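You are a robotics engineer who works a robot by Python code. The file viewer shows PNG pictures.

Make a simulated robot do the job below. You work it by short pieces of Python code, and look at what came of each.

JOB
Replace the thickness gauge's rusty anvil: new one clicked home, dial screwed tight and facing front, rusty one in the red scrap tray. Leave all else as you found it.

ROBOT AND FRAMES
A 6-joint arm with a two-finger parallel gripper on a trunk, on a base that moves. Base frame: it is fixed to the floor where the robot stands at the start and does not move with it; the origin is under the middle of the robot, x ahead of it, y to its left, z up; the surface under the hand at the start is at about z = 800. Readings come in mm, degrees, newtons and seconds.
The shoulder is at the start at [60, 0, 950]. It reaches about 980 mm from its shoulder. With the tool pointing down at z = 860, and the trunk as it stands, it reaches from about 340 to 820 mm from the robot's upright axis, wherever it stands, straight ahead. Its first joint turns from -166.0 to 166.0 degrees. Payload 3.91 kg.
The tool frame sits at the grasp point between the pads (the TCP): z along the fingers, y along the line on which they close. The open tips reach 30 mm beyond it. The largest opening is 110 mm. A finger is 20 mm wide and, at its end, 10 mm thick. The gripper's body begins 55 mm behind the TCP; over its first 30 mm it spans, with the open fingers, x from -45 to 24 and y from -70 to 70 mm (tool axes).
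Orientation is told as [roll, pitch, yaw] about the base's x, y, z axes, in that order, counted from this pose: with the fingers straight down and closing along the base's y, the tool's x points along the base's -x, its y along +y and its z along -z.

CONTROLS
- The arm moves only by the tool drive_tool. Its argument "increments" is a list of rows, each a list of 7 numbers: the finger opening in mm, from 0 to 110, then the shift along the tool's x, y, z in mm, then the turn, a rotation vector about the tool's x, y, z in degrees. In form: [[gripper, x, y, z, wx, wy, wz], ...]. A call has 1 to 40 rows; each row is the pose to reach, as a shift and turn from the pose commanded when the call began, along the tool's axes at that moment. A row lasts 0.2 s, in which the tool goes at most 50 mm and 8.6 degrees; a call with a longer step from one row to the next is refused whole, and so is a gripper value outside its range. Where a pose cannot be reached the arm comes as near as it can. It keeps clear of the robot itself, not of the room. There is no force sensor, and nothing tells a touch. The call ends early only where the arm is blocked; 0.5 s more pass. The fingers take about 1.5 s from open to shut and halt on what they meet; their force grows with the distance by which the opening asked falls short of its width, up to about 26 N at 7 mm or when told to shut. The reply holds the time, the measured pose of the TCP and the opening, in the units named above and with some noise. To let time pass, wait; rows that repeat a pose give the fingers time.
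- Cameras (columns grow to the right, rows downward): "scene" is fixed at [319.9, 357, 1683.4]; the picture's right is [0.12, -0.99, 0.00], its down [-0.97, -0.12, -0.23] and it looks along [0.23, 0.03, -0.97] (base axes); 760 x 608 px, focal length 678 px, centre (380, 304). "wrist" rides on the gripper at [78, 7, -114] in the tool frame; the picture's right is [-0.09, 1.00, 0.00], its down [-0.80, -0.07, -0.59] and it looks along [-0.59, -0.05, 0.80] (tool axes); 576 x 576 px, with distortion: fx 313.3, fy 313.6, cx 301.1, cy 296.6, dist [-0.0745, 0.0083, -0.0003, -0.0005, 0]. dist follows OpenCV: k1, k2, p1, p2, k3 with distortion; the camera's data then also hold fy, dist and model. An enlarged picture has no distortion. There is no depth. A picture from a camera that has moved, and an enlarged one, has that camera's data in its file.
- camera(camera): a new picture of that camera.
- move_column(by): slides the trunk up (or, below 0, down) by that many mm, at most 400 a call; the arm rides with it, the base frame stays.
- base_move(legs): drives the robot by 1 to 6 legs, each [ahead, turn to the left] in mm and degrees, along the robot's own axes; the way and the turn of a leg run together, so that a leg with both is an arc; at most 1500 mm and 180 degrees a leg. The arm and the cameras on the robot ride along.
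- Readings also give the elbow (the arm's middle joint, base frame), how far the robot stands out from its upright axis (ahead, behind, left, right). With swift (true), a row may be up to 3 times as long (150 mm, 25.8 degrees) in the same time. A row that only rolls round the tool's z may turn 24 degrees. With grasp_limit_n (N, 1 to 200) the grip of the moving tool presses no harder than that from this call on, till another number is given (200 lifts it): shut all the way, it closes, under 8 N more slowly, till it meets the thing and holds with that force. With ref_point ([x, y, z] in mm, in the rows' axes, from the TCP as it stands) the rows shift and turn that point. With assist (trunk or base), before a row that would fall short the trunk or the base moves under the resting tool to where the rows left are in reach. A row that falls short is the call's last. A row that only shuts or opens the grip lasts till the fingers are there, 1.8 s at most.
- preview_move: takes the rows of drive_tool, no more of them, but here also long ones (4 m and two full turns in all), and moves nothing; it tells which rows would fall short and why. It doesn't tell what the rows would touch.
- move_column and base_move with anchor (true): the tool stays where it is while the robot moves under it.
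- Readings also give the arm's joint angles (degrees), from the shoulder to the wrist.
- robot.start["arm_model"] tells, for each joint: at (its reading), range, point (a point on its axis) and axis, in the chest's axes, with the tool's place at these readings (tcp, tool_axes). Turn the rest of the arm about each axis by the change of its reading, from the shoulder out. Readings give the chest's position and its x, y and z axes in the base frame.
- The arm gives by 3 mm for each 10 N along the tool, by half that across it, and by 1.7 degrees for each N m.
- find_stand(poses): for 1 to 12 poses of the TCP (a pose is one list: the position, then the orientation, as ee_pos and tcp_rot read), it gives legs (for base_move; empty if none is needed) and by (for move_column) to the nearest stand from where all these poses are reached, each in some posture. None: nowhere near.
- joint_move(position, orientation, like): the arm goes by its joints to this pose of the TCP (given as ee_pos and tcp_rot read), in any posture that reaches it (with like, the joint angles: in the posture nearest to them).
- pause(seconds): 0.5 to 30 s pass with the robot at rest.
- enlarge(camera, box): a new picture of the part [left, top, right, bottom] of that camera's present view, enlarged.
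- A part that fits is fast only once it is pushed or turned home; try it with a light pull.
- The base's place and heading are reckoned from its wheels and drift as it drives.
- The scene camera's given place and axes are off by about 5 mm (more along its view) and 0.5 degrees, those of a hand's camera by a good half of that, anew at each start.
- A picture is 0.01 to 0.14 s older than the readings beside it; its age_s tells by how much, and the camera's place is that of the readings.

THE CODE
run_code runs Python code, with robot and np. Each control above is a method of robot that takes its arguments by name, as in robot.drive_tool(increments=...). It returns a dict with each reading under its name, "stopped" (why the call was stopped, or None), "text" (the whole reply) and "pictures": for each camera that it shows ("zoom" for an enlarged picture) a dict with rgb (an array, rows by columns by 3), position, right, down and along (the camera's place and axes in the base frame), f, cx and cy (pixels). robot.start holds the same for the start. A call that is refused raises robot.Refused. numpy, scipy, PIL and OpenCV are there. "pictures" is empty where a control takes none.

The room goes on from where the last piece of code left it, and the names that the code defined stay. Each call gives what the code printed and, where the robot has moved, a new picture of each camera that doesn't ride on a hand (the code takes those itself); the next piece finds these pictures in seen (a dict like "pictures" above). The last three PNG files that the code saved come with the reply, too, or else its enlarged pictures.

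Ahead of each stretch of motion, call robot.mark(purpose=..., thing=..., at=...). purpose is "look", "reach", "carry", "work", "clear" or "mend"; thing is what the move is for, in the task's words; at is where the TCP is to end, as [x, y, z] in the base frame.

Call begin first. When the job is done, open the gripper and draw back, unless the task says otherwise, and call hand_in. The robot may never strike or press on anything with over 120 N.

Request:
begin()

```text
The code runs in /workdir/runs/start0.
time: 0.0
ee_pos: [332.1, 272.9, 1070.4]
tcp_rot: [0.0, 0.0, 0.0]
grip_width: 110.0
joint angles: [-45.0, -2.4, 0.0, 110.1, 0.0, 72.3, 45.0]
elbow: [74.9, 13.0, 1349.1]
trunk travel left (down, up): [-375.0, 235.0]
robot x, y, heading: [3.1, 2.9, -0.0]
stands out: [387.0, 260.0, 342.0, 263.0]
chest position: [-0.6, 0.4, 949.2]
chest axes: [[1.0, 0.0, 0.0], [0.0, 1.0, 0.0], [0.0, 0.0, 1.0]]
at 0 s; pictures: scene
```

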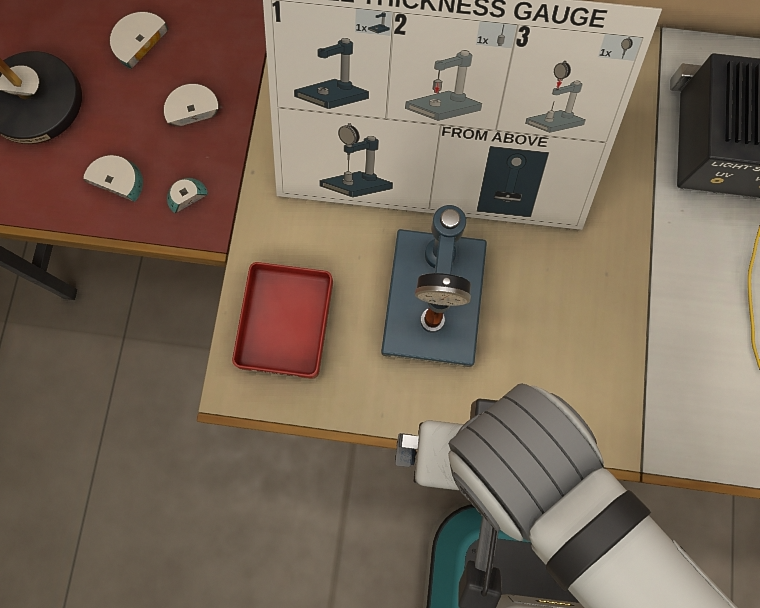

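```python
from PIL import Image
print(robot.start.keys())
print(robot.start['arm_model'])
def save(p,name): Image.fromarray(p['rgb']).save(name)
r=robot.enlarge(camera='scene',box=[260,0,670,240]); save(r['pictures']['zoom'],'a.png')
r=robot.enlarge(camera='scene',box=[360,190,520,380]); save(r['pictures']['zoom'],'b.png')
r=robot.camera(camera='wrist'); save(r['pictures']['wrist'],'c.png')
print({k:v for k,v in r['pictures']['wrist'].items() if k!='rgb'})
print({k:v for k,v in robot.start['pictures']['scene'].items() if k!='rgb'})
```

```text
dict_keys(['stopped', 'text', 'time', 'ee_pos', 'tcp_rot', 'grip_width', 'joint angles', 'elbow', 'trunk travel left (down, up)', 'robot x, y, heading', 'stands out', 'chest position', 'chest axes', 'pictures', 'arm_model'])
{'at': [-45.04, -2.42, 0.0, 110.08, 0.0, 72.35, 45.05], 'range': [[-164.0, 164.0], [-84.0, 118.0], [0.0, 0.0], [2.0, 147.0], [-164.0, 164.0], [-115.0, 115.0], [-172.0, 172.0]], 'point': [[60.0, 0.0, -159.8], [60.0, 0.0, 0.2], [56.4, -3.6, 120.0], [74.7, 14.7, 401.4], [162.5, 102.6, 401.5], [331.9, 272.3, 325.2], [331.9, 272.3, 255.2]], 'axis': [[0.0, 0.0, -1.0], [-0.7076, 0.7066, 0.0], [0.0, 0.0, 0.0], [-0.7076, 0.7066, 0.0], [0.6733, 0.6743, -0.3032], [-0.7077, 0.7066, 0.0], [0.0001, 0.0, -1.0]], 'slides': [False, False, False, False, False, False, False], 'tcp': [331.9, 272.3, 120.2], 'tool_axes': [[-1.0, 0.0, -0.0001], [0.0, 1.0, 0.0], [0.0001, 0.0, -1.0]]}
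{'position': array([ 255.7,  279.8, 1183.5]), 'right': array([ 0.0891,  0.996 , -0.002 ]), 'down': array([ 0.8014, -0.0705,  0.5939]), 'along': array([ 0.5915, -0.0545, -0.8045]), 'f': 313.3, 'cx': 301.1, 'cy': 296.6, 'fy': 313.6, 'dist': array([-0.0745,  0.0083, -0.0003, -0.0005,  0.    ]), 'model': 'radial', 'age_s': 0.043}
{'position': array([ 319.9,  357. , 1683.4]), 'right': array([ 0.1235, -0.9923,  0.    ]), 'down': array([-0.9651, -0.1201, -0.2326]), 'along': array([ 0.2309,  0.0287, -0.9726]), 'f': 677.9, 'cx': 380.0, 'cy': 304.0, 'age_s': 0.069}
at 0 s; pictures: a.png, b.png, c.png
```

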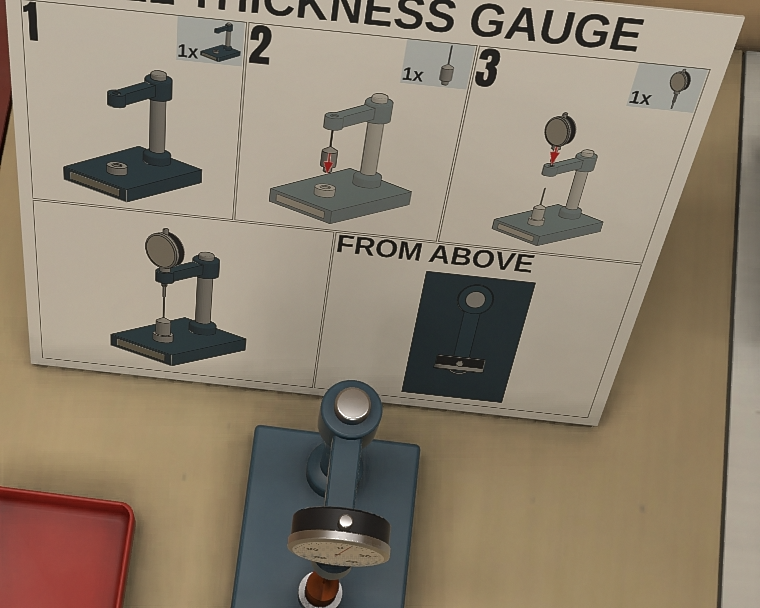

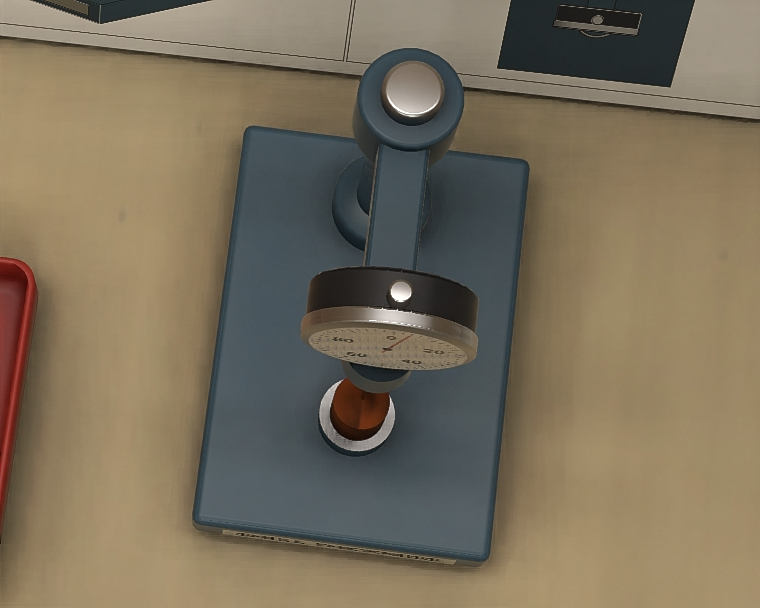

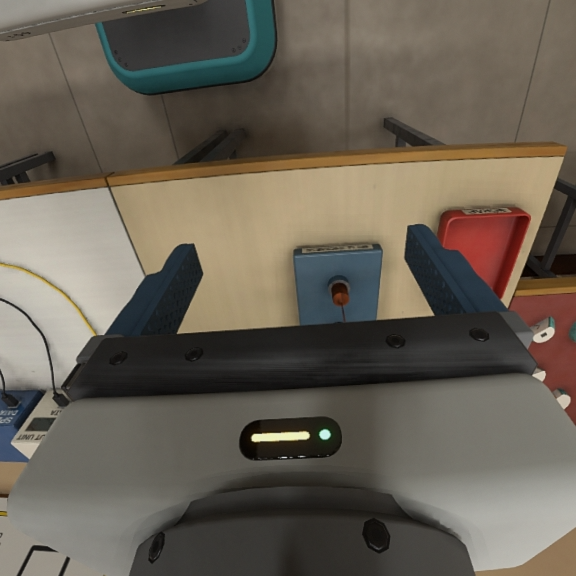

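```python
r=robot.enlarge(camera='scene',box=[385,10,515,130]); save(r['pictures']['zoom'],'a.png')
r=robot.enlarge(camera='scene',box=[505,20,645,140]); save(r['pictures']['zoom'],'b.png')
r=robot.enlarge(camera='scene',box=[290,105,430,215]); save(r['pictures']['zoom'],'c.png')
```

```text
at 0 s; pictures: a.png, b.png, c.png
```

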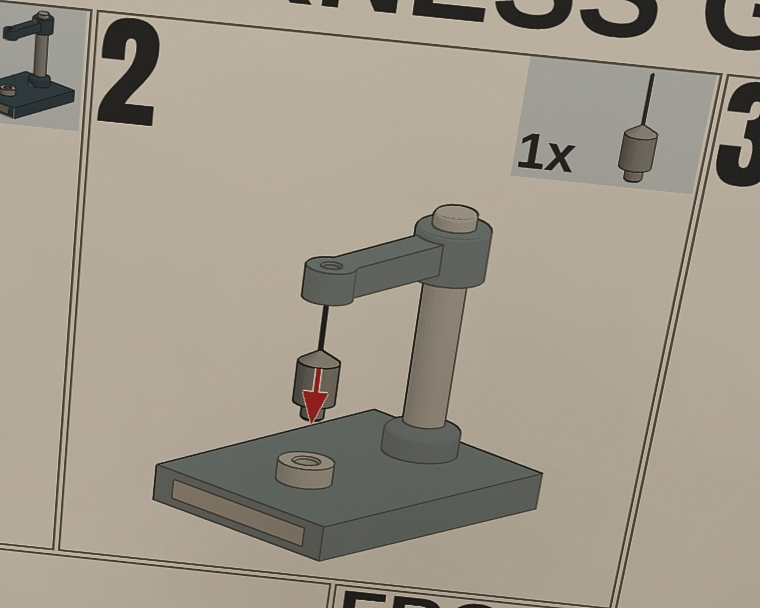

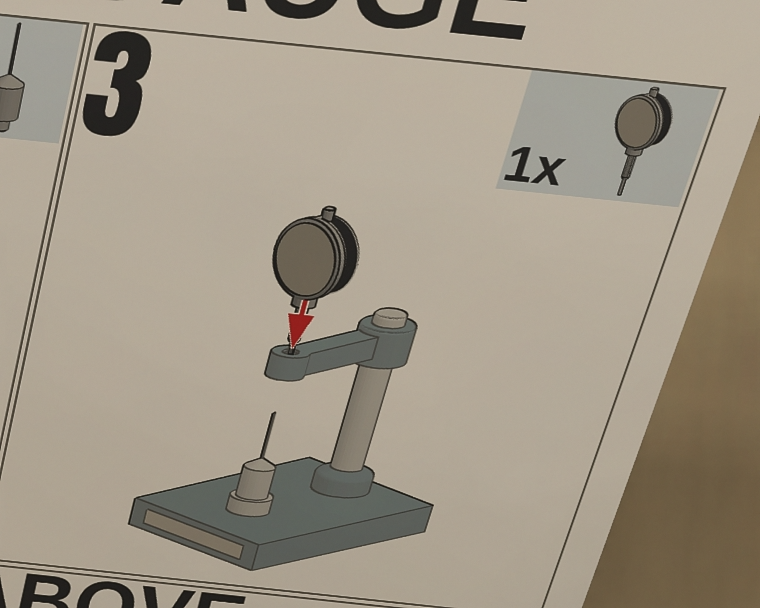

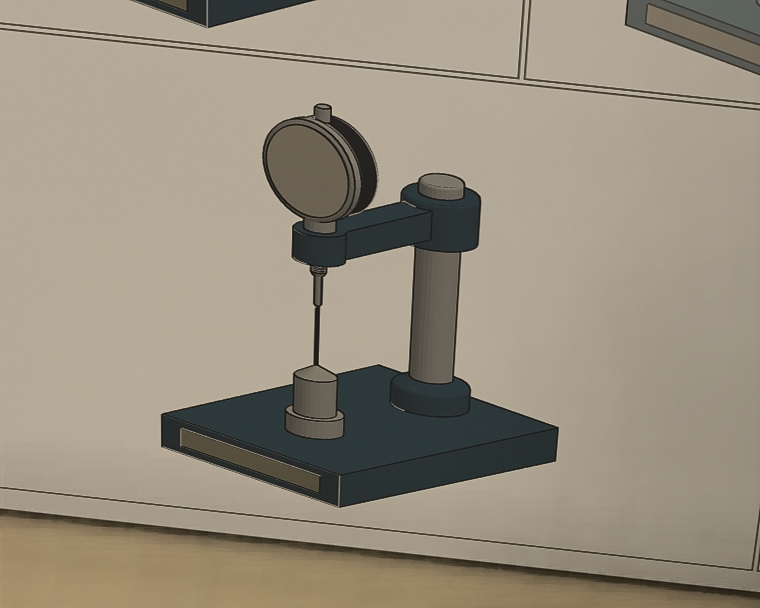

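```python
r=robot.enlarge(camera='wrist',box=[280,225,400,345]); save(r['pictures']['zoom'],'a.png')
r=robot.enlarge(camera='wrist',box=[420,180,576,336]); save(r['pictures']['zoom'],'b.png')
r=robot.enlarge(camera='wrist',box=[0,130,350,480]); save(r['pictures']['zoom'],'c.png')
```

```text
at 0 s; pictures: a.png, b.png, c.png
```

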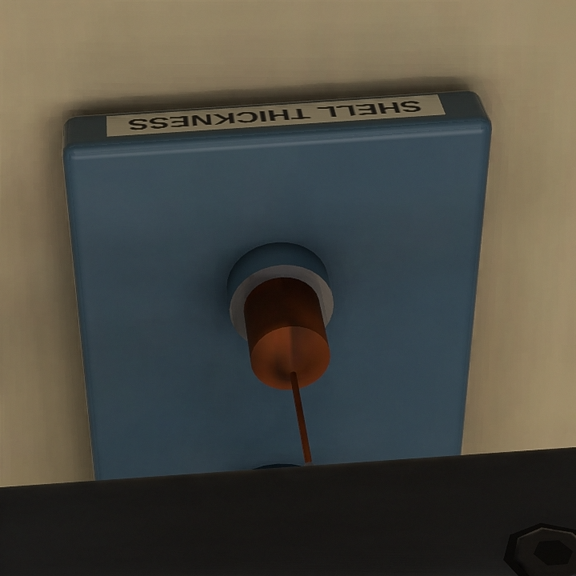

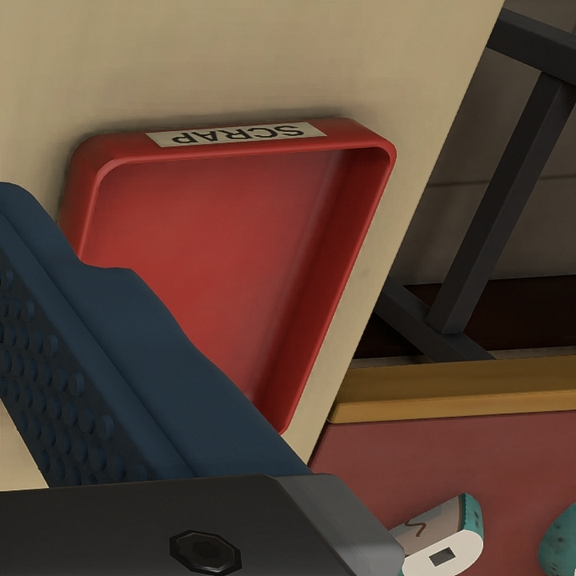

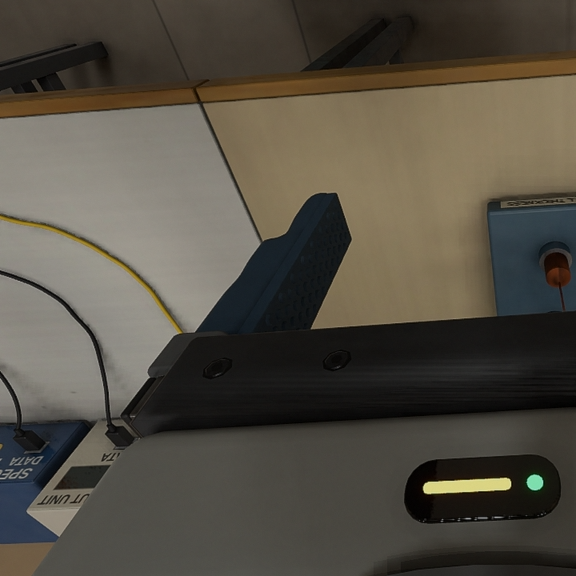

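```python
import cv2
def ray(p,u,v):
    if 'dist' in p and p.get('dist') is not None and np.any(np.array(p['dist'])!=0):
        K=np.array([[p['f'],0,p['cx']],[0,p.get('fy',p['f']),p['cy']],[0,0,1]])
        x,y=cv2.undistortPointsIter(np.array([[[u,v]]],float),K,np.array(p['dist'],float),None,None,(3,50,1e-9))[0,0]
    else:
        x=(u-p['cx'])/p['f']; y=(v-p['cy'])/p.get('fy',p['f'])
    d=np.array(p['along'])+x*np.array(p['right'])+y*np.array(p['down'])
    return np.array(p['position'],float),d/np.linalg.norm(d)
def hit(p,u,v,z):
    o,d=ray(p,u,v); return o+d*(z-o[2])/d[2]
def proj(p,P):
    q=np.array(P,float)-np.array(p['position']); 
    x=q@p['right']/(q@p['along']); y=q@p['down']/(q@p['along'])
    if 'dist' in p and p.get('dist') is not None:
        k1,k2,p1,p2,k3=p['dist']; r2=x*x+y*y; s=1+k1*r2+k2*r2*r2+k3*r2**3
        x,y=x*s+2*p1*x*y+p2*(r2+2*x*x), y*s+p1*(r2+2*y*y)+2*p2*x*y
    return np.array([p['cx']+p['f']*x,p['cy']+p.get('fy',p['f'])*y])
def tri(*rs):
    A=np.zeros((3,3));b=np.zeros(3)
    for o,d in rs:
        M=np.eye(3)-np.outer(d,d);A+=M;b+=M@o
    P=np.linalg.solve(A,b)
    return P,[float(np.linalg.norm(np.cross(P-o,d))) for o,d in rs]
np.set_printoptions(precision=1,suppress=True)
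S0=robot.camera(camera='scene')['pictures']['scene']
W0=robot.camera(camera='wrist')['pictures']['wrist']
for n,uv in dict(tl=(198,414),tr=(641,473),arm1=(480,400),arm2=(525,385),arm3=(600,450),sheetL=(277,196),sheetR=(583,229),tray1=(234,366),tray2=(318,377),tray3=(333,272),tray4=(252,263)).items(): print(n,hit(S0,*uv,800))
for n,uv in dict(tl=(565,155),tr=(108,186),f1=(190,245),f2=(203,270),f3=(178,333),f4=(110,333)).items(): print(n,hit(W0,*uv,800))
r=robot.enlarge(camera='scene',box=[0,0,280,280]); save(r['pictures']['zoom'],'a.png')
r=robot.enlarge(camera='scene',box=[480,180,760,500]); save(r['pictures']['zoom'],'b.png')
r=robot.enlarge(camera='scene',box=[380,380,680,608]); save(r['pictures']['zoom'],'c.png')
```

```text
tl [355.9 598.  800. ]
tr [352.3  28.5 800. ]
arm1 [418.7 238.7 800. ]
arm2 [445.3 182.2 800. ]
arm3 [374.4  81.3 800. ]
sheetL [665.4 544.5 800. ]
sheetR [669.4 118.9 800. ]
tray1 [423.  562.7 800. ]
tray2 [422.3 451.3 800. ]
tray3 [566.  451.8 800. ]
tray4 [565.  562.8 800. ]
tl [355. 589. 800.]
tr [346.3  29.6 800. ]
f1 [436.8 109.9 800. ]
f2 [477.8 117.1 800. ]
f3 [595.5  40.  800. ]
f4 [586.4 -80.6 800. ]
at 0 s; pictures: a.png, b.png, c.png
```

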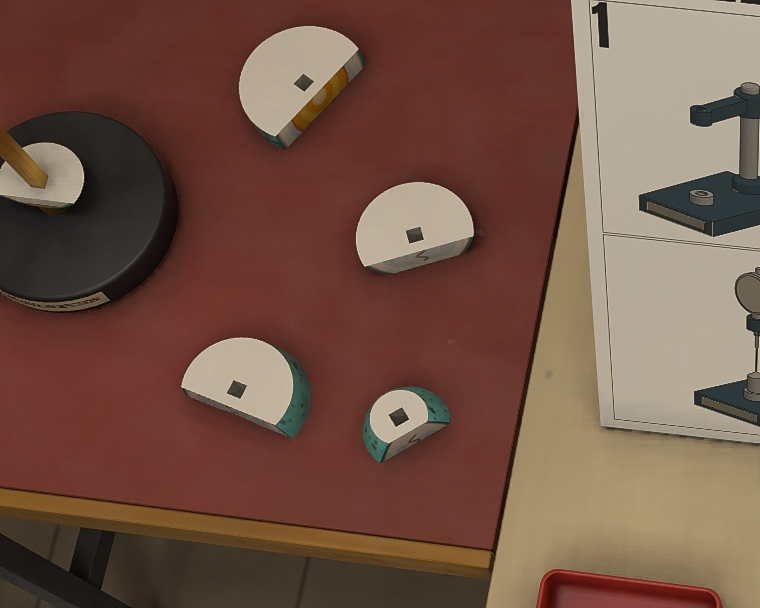

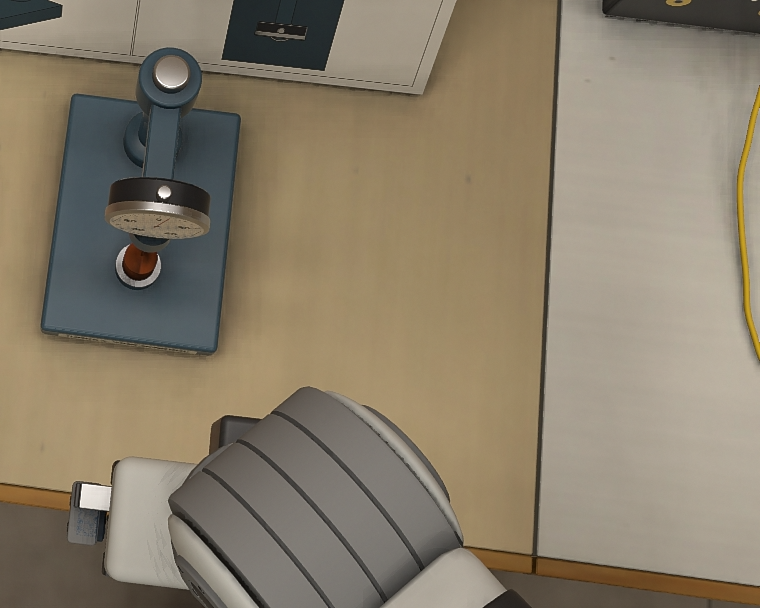

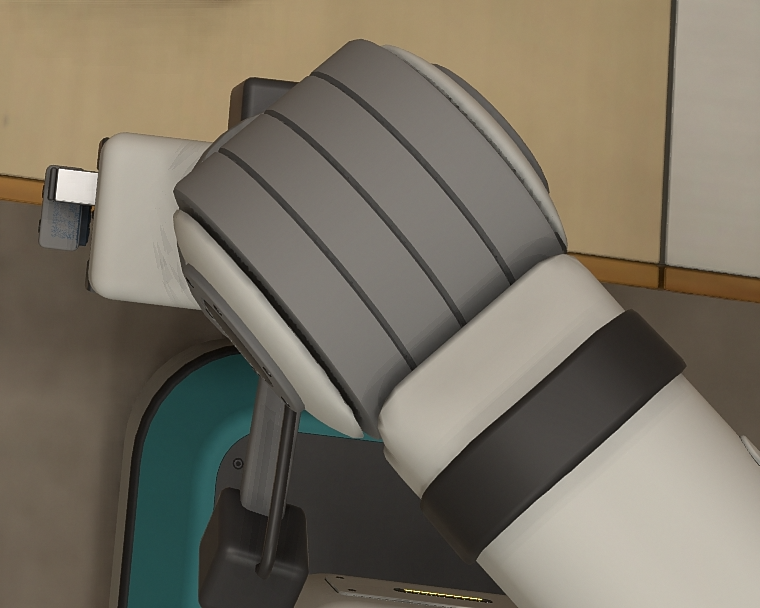

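```python
def up(p): return Image.fromarray(p['rgb'][::-1,::-1].copy())
r=robot.enlarge(camera='wrist',box=[0,380,196,576]); up(r['pictures']['zoom']).save('a.png')
r=robot.enlarge(camera='wrist',box=[400,250,576,426]); up(r['pictures']['zoom']).save('b.png')
r=robot.enlarge(camera='scene',box=[560,0,760,200]); save(r['pictures']['zoom'],'c.png')
for n,uv in dict(a=(661,28),b=(760,35),c=(266,55),d=(0,0),e=(0,235),f=(226,255)).items(): print(n,hit(S0,*uv,800))
```

```text
a [999.2  21.2 800. ]
b [1005.4 -124.6  800. ]
c [882.1 595.7 800. ]
d [ 924.7 1006.9  800. ]
e [561.9 912.9 800. ]
f [571.9 599.9 800. ]
at 0 s; pictures: a.png, b.png, c.png
```

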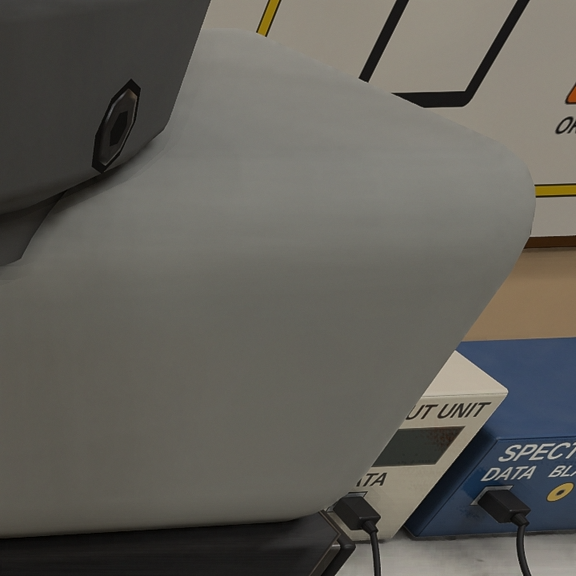

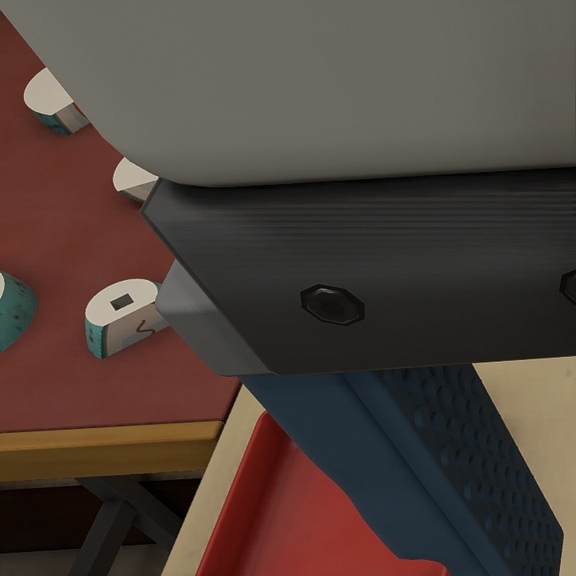

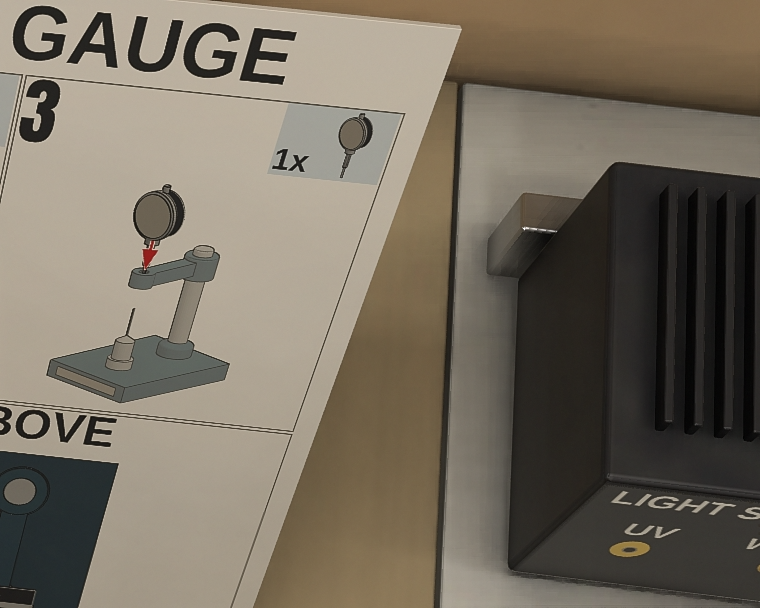

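```python
def projN(p,P):
    q=P-np.array(p['position']); a=q@p['along']
    x=q@p['right']/a; y=q@p['down']/a
    if p.get('dist') is not None:
        k1,k2,p1,p2,k3=p['dist']; r2=x*x+y*y; s=1+k1*r2+k2*r2*r2+k3*r2**3
        x,y=x*s+2*p1*x*y+p2*(r2+2*x*x), y*s+p1*(r2+2*y*y)+2*p2*x*y
    u=p['cx']+p['f']*x; v=p['cy']+p.get('fy',p['f'])*y
    u[a<=0]=-1
    return u,v
def ortho(p,x0,x1,y0,y1,z,s=1.0):
    X,Y=np.meshgrid(np.arange(x1,x0,-s),np.arange(y1,y0,-s),indexing='ij')
    u,v=projN(p,np.stack([X,Y,np.full_like(X,z)],-1).astype(float))
    return cv2.remap(p['rgb'],u.astype(np.float32),v.astype(np.float32),cv2.INTER_CUBIC)
a=ortho(S0,300.,800.,-100.,700.,800);b=ortho(W0,300.,800.,-100.,700.,800)
Image.fromarray(np.vstack([a,b])).save('a.png')
r=robot.enlarge(camera='wrist',box=[0,0,288,200]); up(r['pictures']['zoom']).save('b.png')
r=robot.enlarge(camera='wrist',box=[288,0,576,288]); up(r['pictures']['zoom']).save('c.png')
```

```text
at 0 s; pictures: a.png, b.png, c.png
```

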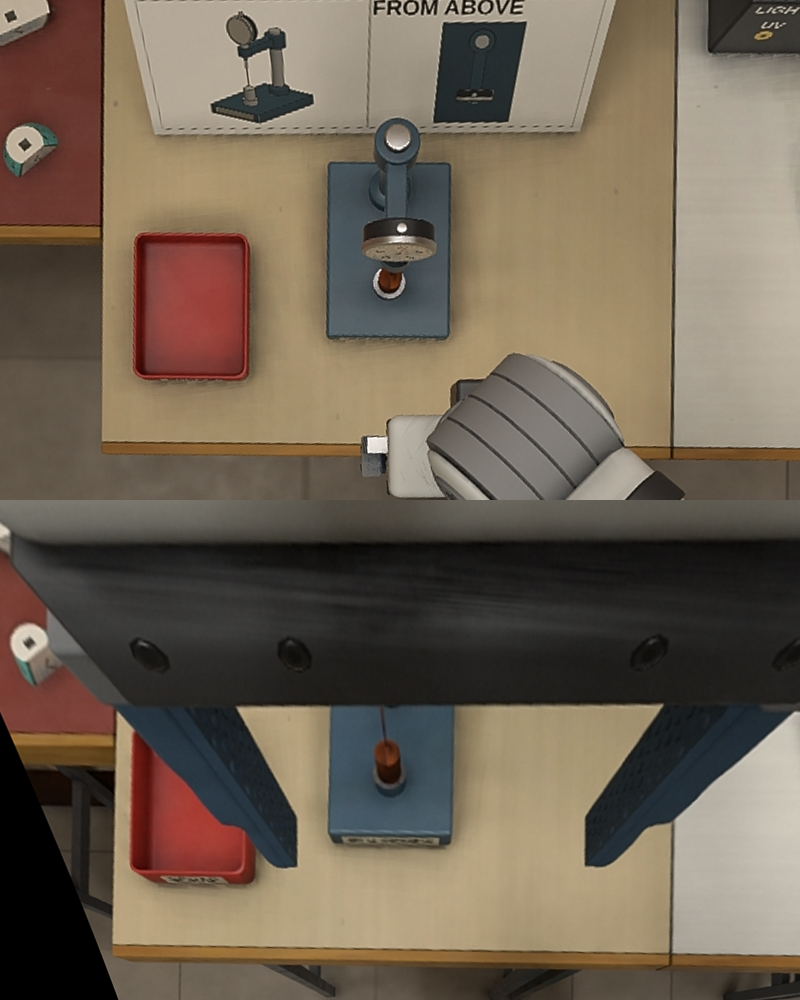

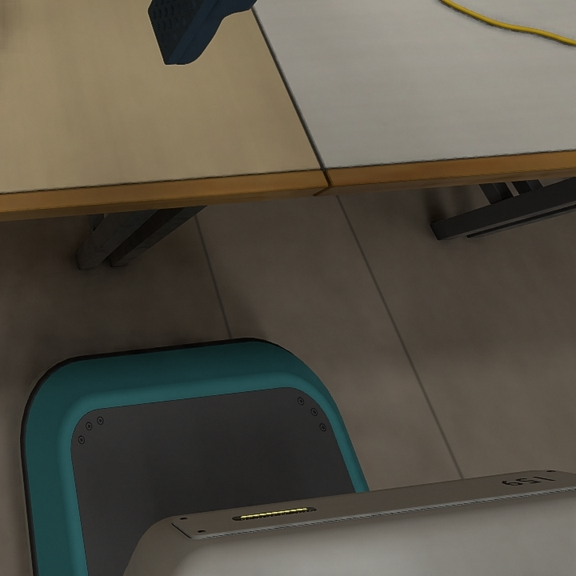

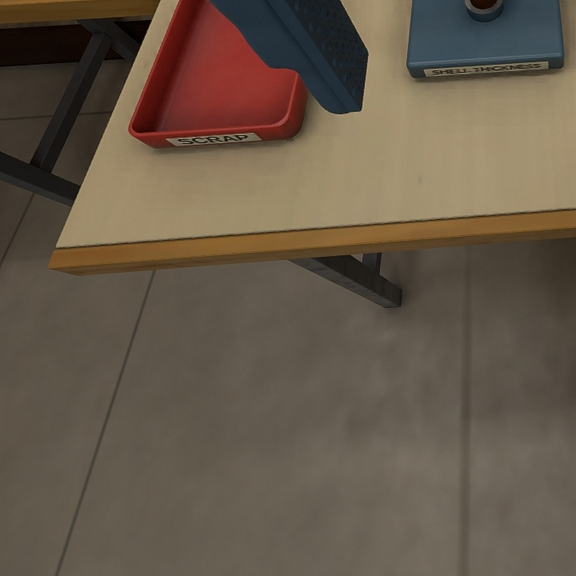

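```python
ZS=robot.enlarge(camera='scene',box=[375,245,500,345])['pictures']['zoom']; save(ZS,'a.png')
ZW=robot.enlarge(camera='wrist',box=[290,235,390,335])['pictures']['zoom']; save(ZW,'b.png')
ZS2=robot.enlarge(camera='scene',box=[385,190,510,290])['pictures']['zoom']; save(ZS2,'c.png')
print({k:v for k,v in ZS.items() if k!='rgb'});print({k:v for k,v in ZW.items() if k!='rgb'})
```

```text
{'position': array([ 319.9,  357. , 1683.4]), 'right': array([ 0.1, -1. ,  0. ]), 'down': array([-1. , -0.1, -0.2]), 'along': array([ 0.2,  0. , -1. ]), 'f': 4121.6, 'cx': 30.4, 'cy': 358.7, 'age_s': 0.069}
{'position': array([ 255.7,  279.8, 1183.5]), 'right': array([ 0.1,  1. , -0. ]), 'down': array([ 0.8, -0.1,  0.6]), 'along': array([ 0.6, -0.1, -0.8]), 'f': 1789.4, 'cx': 63.5, 'cy': 355.1, 'age_s': 0.043}
at 0 s; pictures: a.png, b.png, c.png
```

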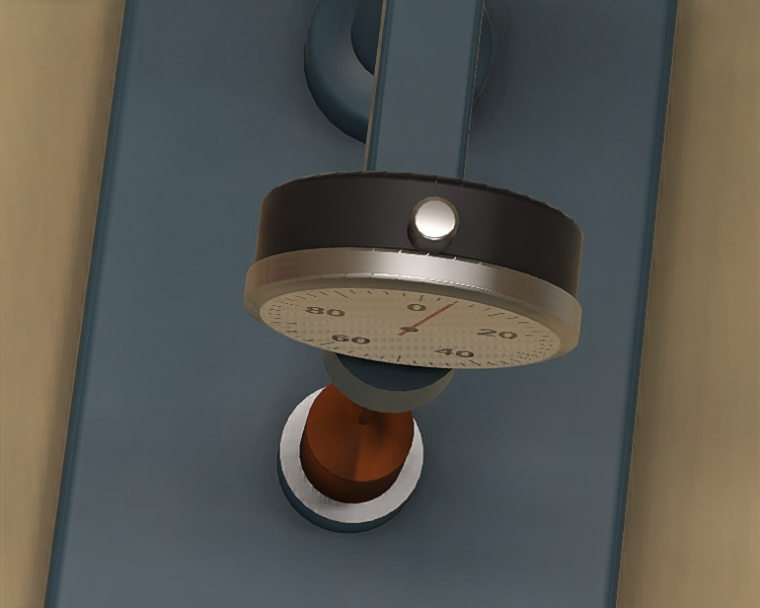

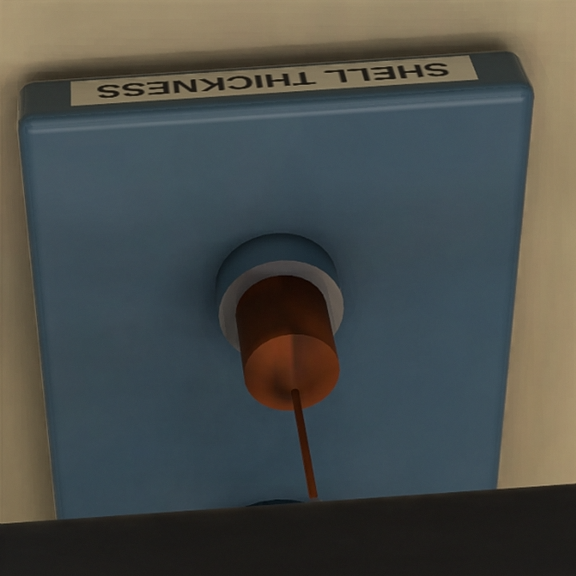

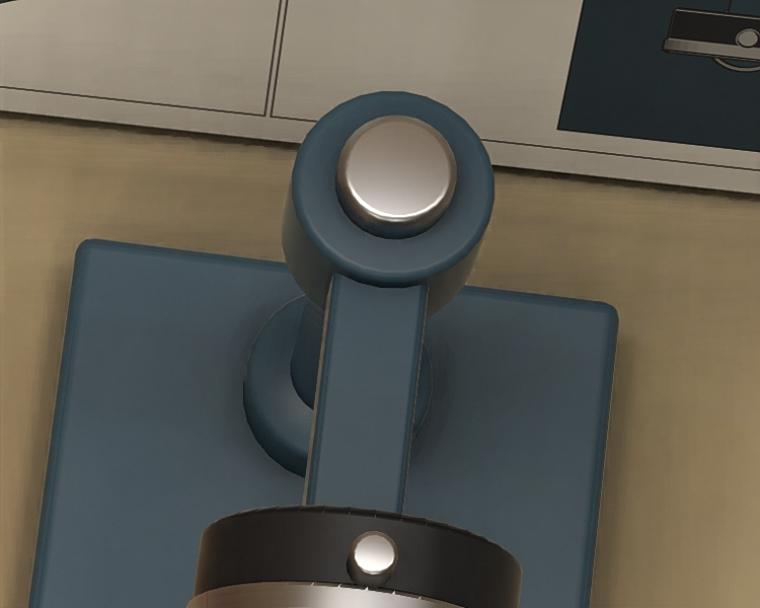

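```python
np.set_printoptions(precision=2,suppress=True)
print('socket top',tri(ray(ZS,351.5,452),ray(ZW,281.5,310)))
print('needle base',tri(ray(ZS,364,419),ray(ZW,295,391)))
print('anvil shoulder c',tri(ray(ZS,360,429),ray(ZW,292,372)))
print('base FL top',tri(ray(S0,382,354),ray(ZW,534,95)))
print('base FR top',tri(ray(S0,475.5,364),ray(ZW,19,122)))
for z in (830,835,840): print(z,hit(ZS,351.5,452,z),hit(ZW,281.5,310,z))
# dial cap: along the ray
o,d=ray(ZS,435,218)
for z in range(980,1061,10): print(z,hit(ZS,435,218,z),hit(ZS2,397,170,z-40), np.linalg.norm(hit(ZS,244,290,z-40)-hit(ZS,582,330,z-40)))
print('base corners z=820',[hit(ZS2,*uv,820) for uv in [(77,238),(620,304)]],[hit(S0,*uv,820) for uv in [(382,354),(475.5,364)]])
```

```text
socket top (array([513.05, 310.94, 820.74]), [0.8135332331599475, 0.8135332331599864])
needle base (array([512.88, 310.88, 853.8 ]), [0.7834995341221169, 0.7834995341221292])
anvil shoulder c (array([512.22, 310.98, 847.27]), [0.927055900048497, 0.9270559000484866])
base FL top (array([460.93, 370.76, 815.3 ]), [1.2444365708028478, 1.2444365708027703])
base FR top (array([463.96, 249.52, 804.83]), [0.1894666813636439, 0.18946668136351508])
830 [510.74 312.21 830.  ] [506.75 309.39 830.  ]
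835 [509.62 312.47 835.  ] [503.2  308.97 835.  ]
840 [508.5  312.73 840.  ] [499.65 308.55 840.  ]
980 [521.13 309.89 980.  ] [608.56 310.53 940.  ] 63.158113709425635
990 [518.27 310.56 990.  ] [604.68 311.15 950.  ] 62.308529182799006
1000 [ 515.41  311.23 1000.  ] [600.79 311.78 960.  ] 61.45894465617237
1010 [ 512.55  311.9  1010.  ] [596.91 312.4  970.  ] 60.609360129545685
1020 [ 509.69  312.57 1020.  ] [593.03 313.03 980.  ] 59.759775602919056
1030 [ 506.82  313.24 1030.  ] [589.14 313.65 990.  ] 58.910191076292364
1040 [ 503.96  313.91 1040.  ] [ 585.26  314.28 1000.  ] 58.06060654966573
1050 [ 501.1   314.58 1050.  ] [ 581.38  314.9  1010.  ] 57.2110220230391
1060 [ 498.24  315.25 1060.  ] [ 577.5   315.53 1020.  ] 56.361437496412414
base corners z=820 [array([630.54, 371.68, 820.  ]), array([630.06, 251.15, 820.  ])] [array([459.54, 371.75, 820.  ]), array([461.49, 251.18, 820.  ])]
at 0 s; pictures: none, as the robot has not moved
```

```python
from scipy.spatial.transform import Rotation as Rot, Slerp
R0=np.diag([-1.,1,-1])
def Rrpy(rpy): return Rot.from_euler('xyz',rpy,degrees=True).as_matrix()@R0
def rpyR(R): return Rot.from_matrix(R@R0.T).as_euler('xyz',degrees=True)
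def Rzt(psi,th=0,roll=0): # yaw psi, lean th toward azimuth psi, then roll about the tool's z
    return (Rot.from_euler('z',psi,degrees=True)*Rot.from_euler('y',-th,degrees=True)).as_matrix()@R0@Rot.from_euler('z',roll,degrees=True).as_matrix()
cmd={'p':np.array(robot.start['ee_pos'],float),'R':Rrpy([0,0,0]),'g':110.}
def rows_for(poses):
    out=[]
    for p,R,g in poses:
        dp=cmd['R'].T@(np.array(p,float)-cmd['p']); w=Rot.from_matrix(cmd['R'].T@R).as_rotvec(degrees=True)
        out.append([float(g),*map(float,dp),*map(float,w)])
    return out
def ang(Ra,Rb): return np.degrees(Rot.from_matrix(Ra.T@Rb).magnitude())
def path(wps,v=35.,w=7.,start=None,smooth=0.25,ease=True):
    # wps: list of (p,R,g); polyline with rounded corners, eased ends
    st=start or (cmd['p'],cmd['R'],cmd['g'])
    W=[st]+[(np.array(p,float),R,g) for p,R,g in wps]
    L=np.array([max(np.linalg.norm(b[0]-a[0])/v,ang(a[1],b[1])/w,1e-3) for a,b in zip(W,W[1:])])
    T=np.r_[0,np.cumsum(L)]
    sl=Slerp(T,Rot.from_matrix([x[1] for x in W])); P=np.array([x[0] for x in W]); G=np.array([x[2] for x in W],float)
    tot=T[-1]; ramp=min(2.0,tot) if ease else 0
    n=int(np.ceil(tot+ramp)); n=max(n,1)
    tt=np.linspace(0,1,2001); 
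    vel=np.ones_like(tt) if not ease else np.clip(np.minimum(tt,1-tt)*n/max(ramp,1e-6),0,1)
    s=np.r_[0,np.cumsum((vel[1:]+vel[:-1])/2)]; s=s/s[-1]*tot
    out=[]
    for i in range(1,n+1):
        t=min(np.interp(i/n,tt,s),tot)
        h=min(smooth*4,t,tot-t)
        ts=np.linspace(t-h,t+h,9)
        p=np.array([np.interp(ts,T,P[:,k]).mean() for k in range(3)])
        out.append((p,sl([t]).as_matrix()[0],float(np.interp(t,T,G))))
    return out
last={}
def show(r):
    print('t',r['time'],'pos',np.array(r['ee_pos']),'rot',np.array(r['tcp_rot']),'grip',r['grip_width'],'stopped',r['stopped'])
    print('   joints',r['joint angles'],'| cmd',cmd['p'],rpyR(cmd['R']))
def run(poses,quiet=False,**kw):
    global last
    for i in range(0,len(poses),40):
        ch=poses[i:i+40]
        r=robot.drive_tool(increments=rows_for(ch),**kw); last=r
        cmd.update(p=np.array(ch[-1][0],float),R=ch[-1][1],g=ch[-1][2])
        if r['stopped']:
            print('STOPPED',r['text']); break
    if not quiet: show(r)
    return r
def prev(poses):
    k=max(1,int(np.ceil(len(poses)/40)))
    ps=poses[::-1][::k][::-1]
    r=robot.preview_move(increments=rows_for(ps)); print(r['text']); return r
def wrist(name=None,flip=True):
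    p=robot.camera(camera='wrist')['pictures']['wrist']
    if name: (up(p) if flip else Image.fromarray(p['rgb'])).save(name)
    return p
def zoom(cam,box,name=None,flip=False):
    p=robot.enlarge(camera=cam,box=[int(round(b)) for b in box])['pictures']['zoom']
    if name: (up(p) if flip else Image.fromarray(p['rgb'])).save(name)
    return p
A=path([((400,360,1230),Rzt(80,42),110)]); print(len(A)); prev(A)
B=path([((430,130,1230),Rzt(-70,42),110)]); print(len(B)); prev(B)
```

```text
15
every row is in reach
14
every row is in reach
at 0 s; pictures: scene
```

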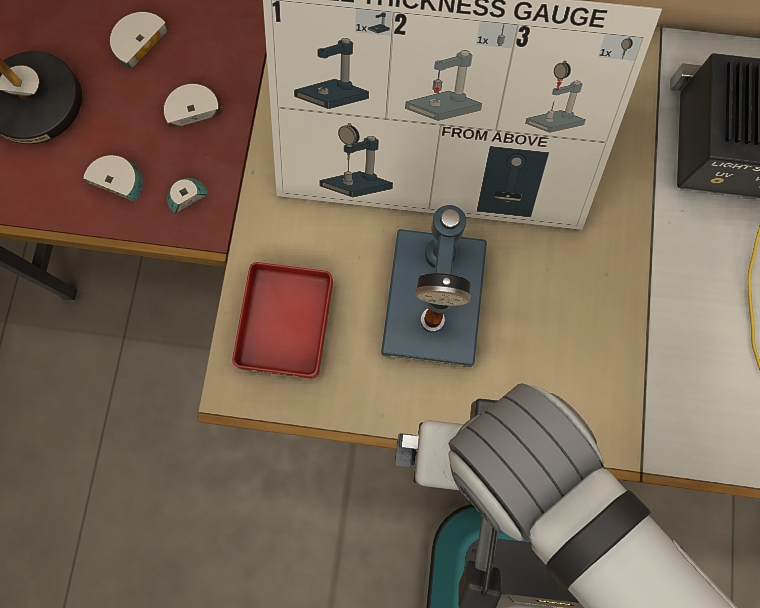

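```python
robot.mark(purpose='look',thing='new anvil',at=[400,360,1230])
run(A)
WL=wrist('a.png')
```

```text
t 3.5 pos [ 400.6  359.9 1229.8] rot [ -0.1 -42.   80.1] grip 110.0 stopped None
   joints [-35.4, -3.0, 0.0, 94.0, 32.7, 60.7, -53.7] | cmd [ 400.  360. 1230.] [  0. -42.  80.]
at 4 s; pictures: scene, a.png
```

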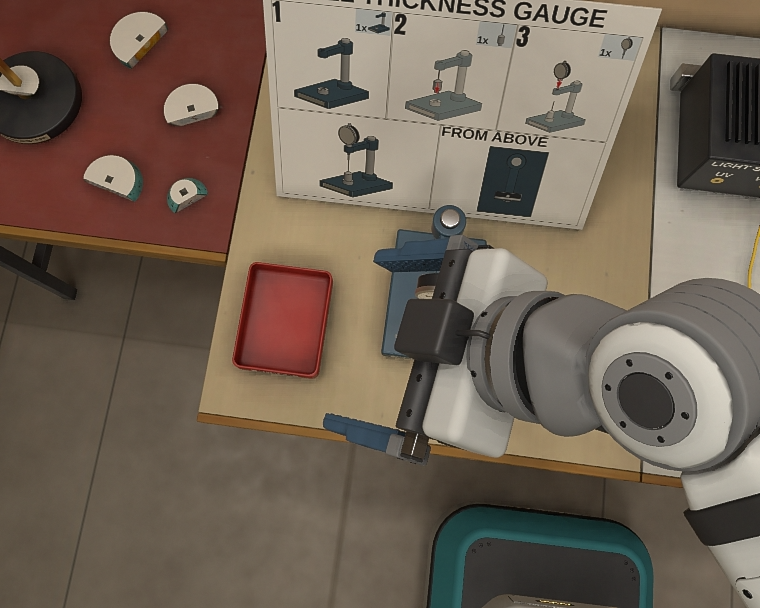

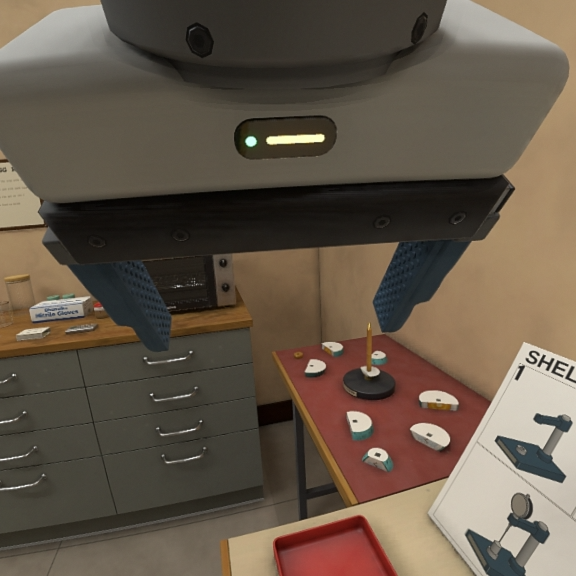

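```python
def fz(box,name): # box given in the flipped picture
    l,t,r,b=box; return zoom('wrist',[576-r,576-b,576-l,576-t],name,True)
fz([0,250,130,380],'a.png'); fz([260,300,480,520],'b.png'); fz([120,230,270,380],'c.png')
```

```text
at 4 s; pictures: a.png, b.png, c.png
```

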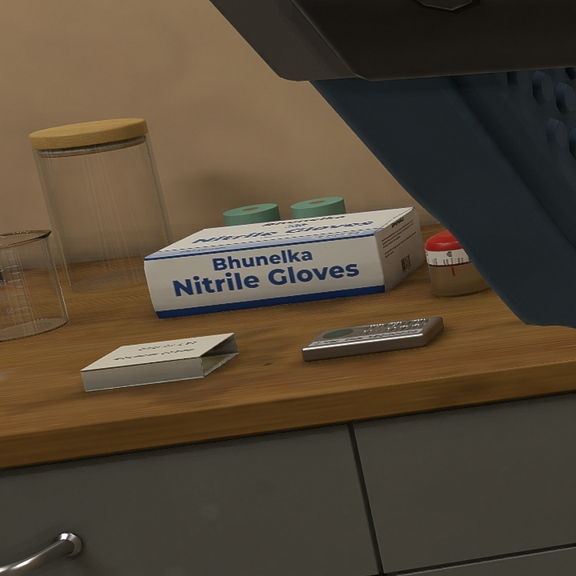

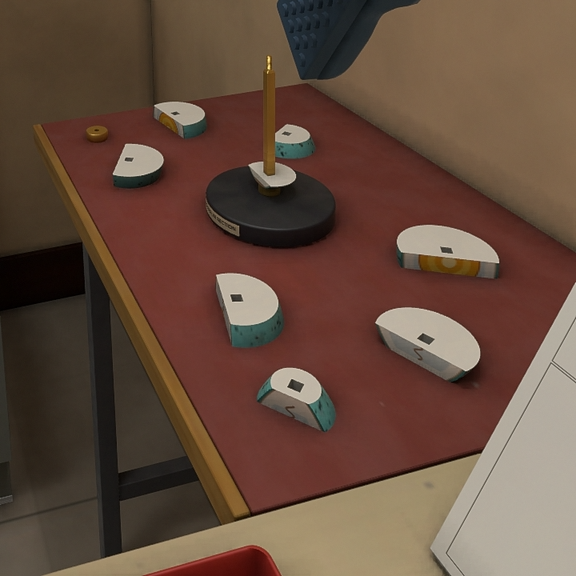

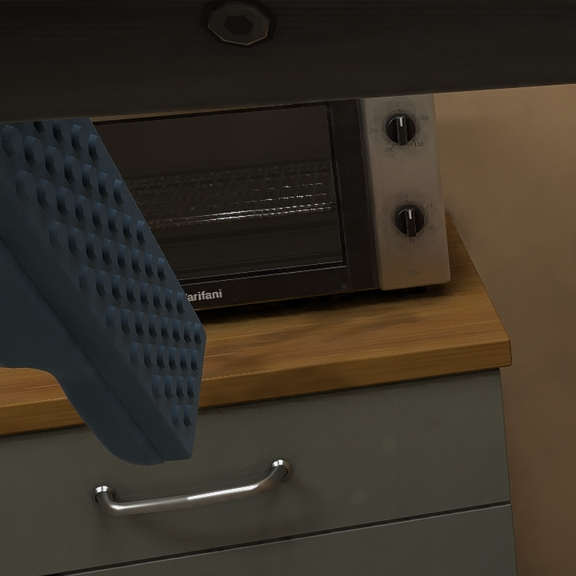

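```python
B=path([((450,130,1230),Rzt(-65,42),110)],w=7.5); prev(B)
robot.mark(purpose='look',thing='new anvil',at=[450,130,1230])
run(B)
WR=wrist('a.png')
```

```text
every row is in reach
t 8.4 pos [ 449.7  129.4 1229.5] rot [  0.2 -41.9 -65.1] grip 110.0 stopped None
   joints [-37.4, 1.4, 0.0, 89.3, -41.2, 97.7, 99.9] | cmd [ 450.  130. 1230.] [  0. -42. -65.]
at 8 s; pictures: scene, a.png
```

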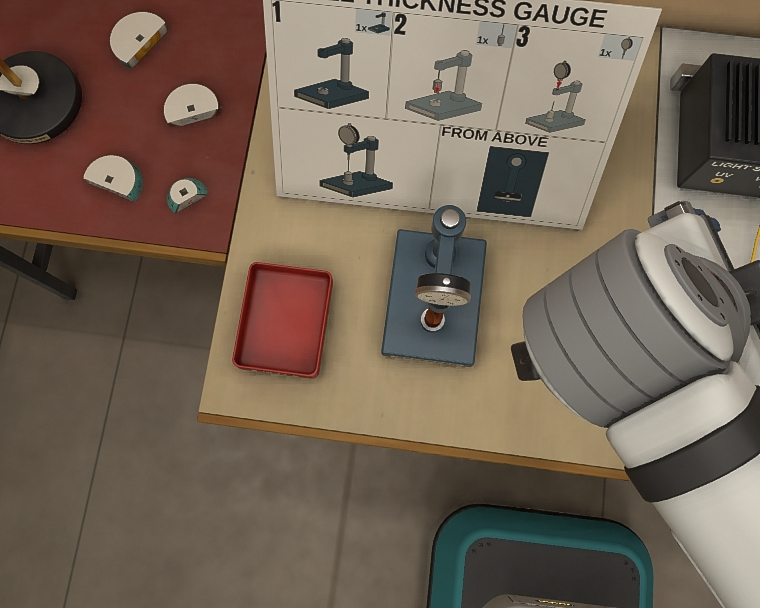

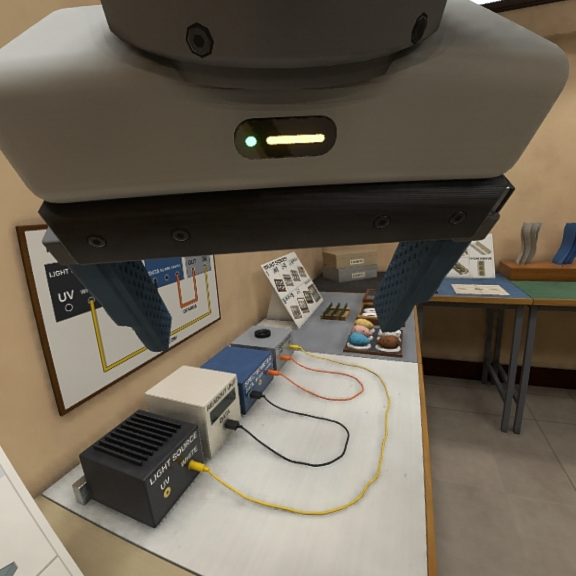

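```python
fz([290,230,430,370],'a.png'); fz([420,200,576,356],'b.png'); fz([0,400,176,576],'c.png')
```

```text
at 8 s; pictures: a.png, b.png, c.png
```

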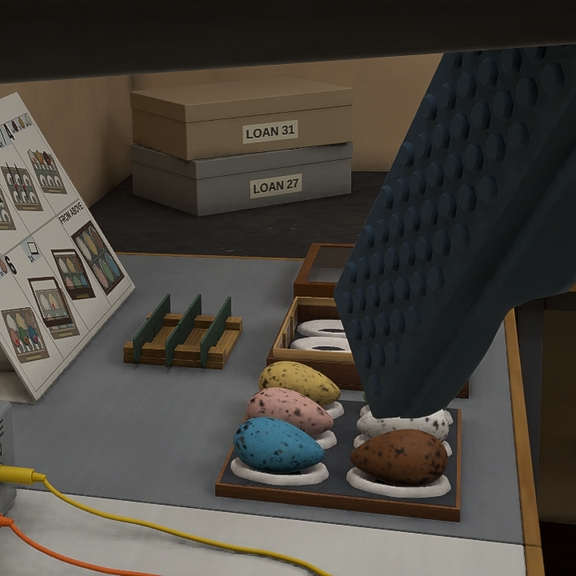

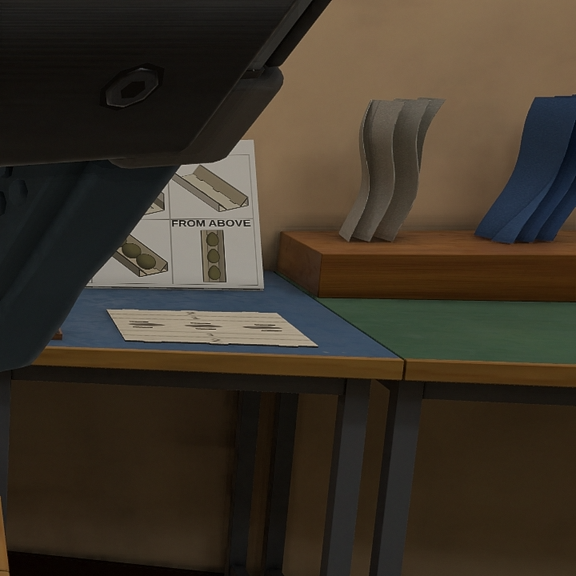

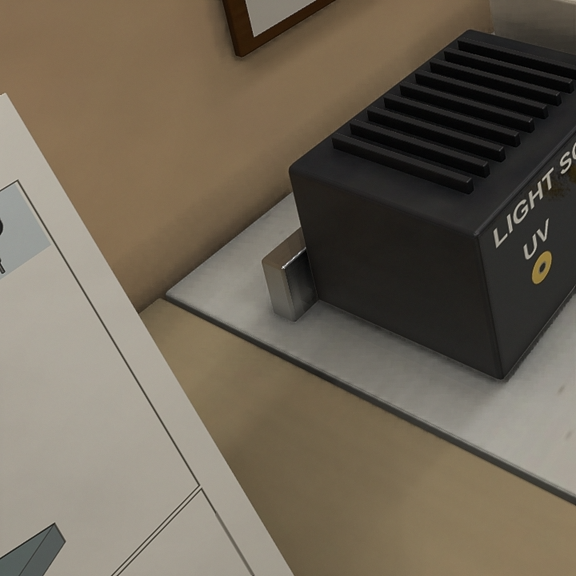

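```python
B=path([((400,-90,1240),Rzt(-100,42),110),((240,-330,1250),Rzt(-138,44),110)],v=42,w=7.5); prev(B)
robot.mark(purpose='look',thing='new anvil',at=[240,-330,1250])
run(B)
WB=wrist('a.png')
```

```text
every row is in reach
t 11.9 pos [ 239.6 -327.2 1248.8] rot [  -0.1  -44.2 -138.1] grip 110.0 stopped None
   joints [39.2, -5.4, 0.0, 94.3, -43.8, 97.0, 95.5] | cmd [ 240. -330. 1250.] [   0.  -44. -138.]
at 12 s; pictures: scene, a.png
```

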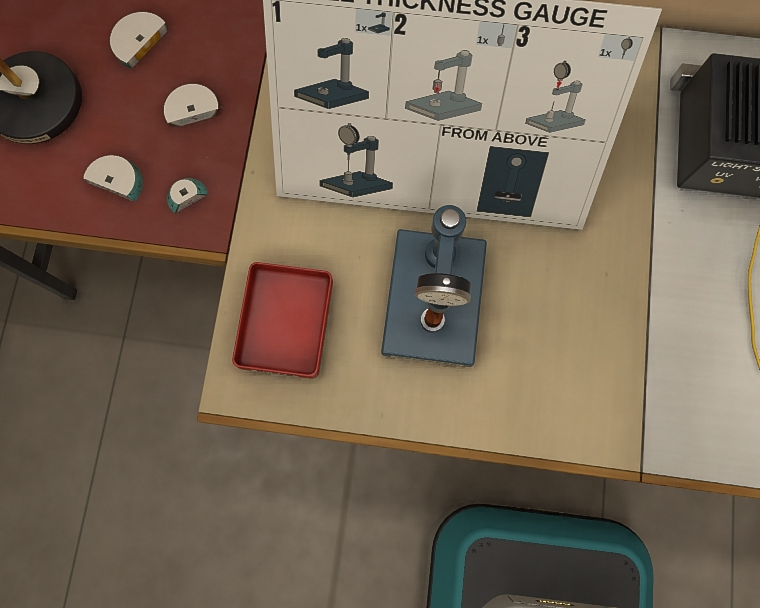

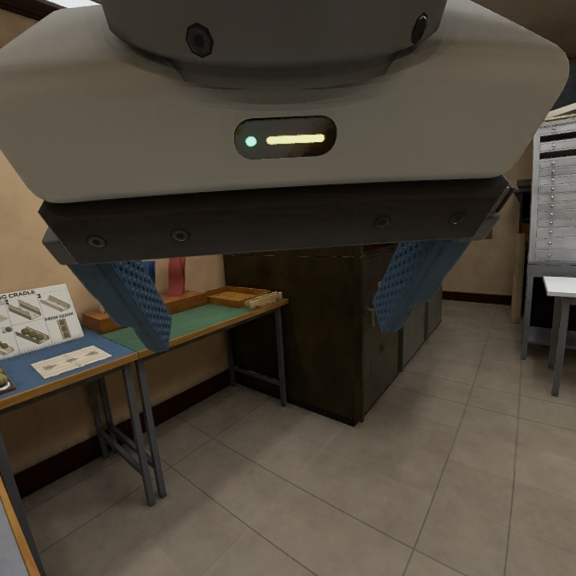

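```python
fz([150,240,300,390],'a.png'); fz([0,280,140,420],'b.png'); fz([456,200,576,320],'c.png')
```

```text
at 12 s; pictures: a.png, b.png, c.png
```

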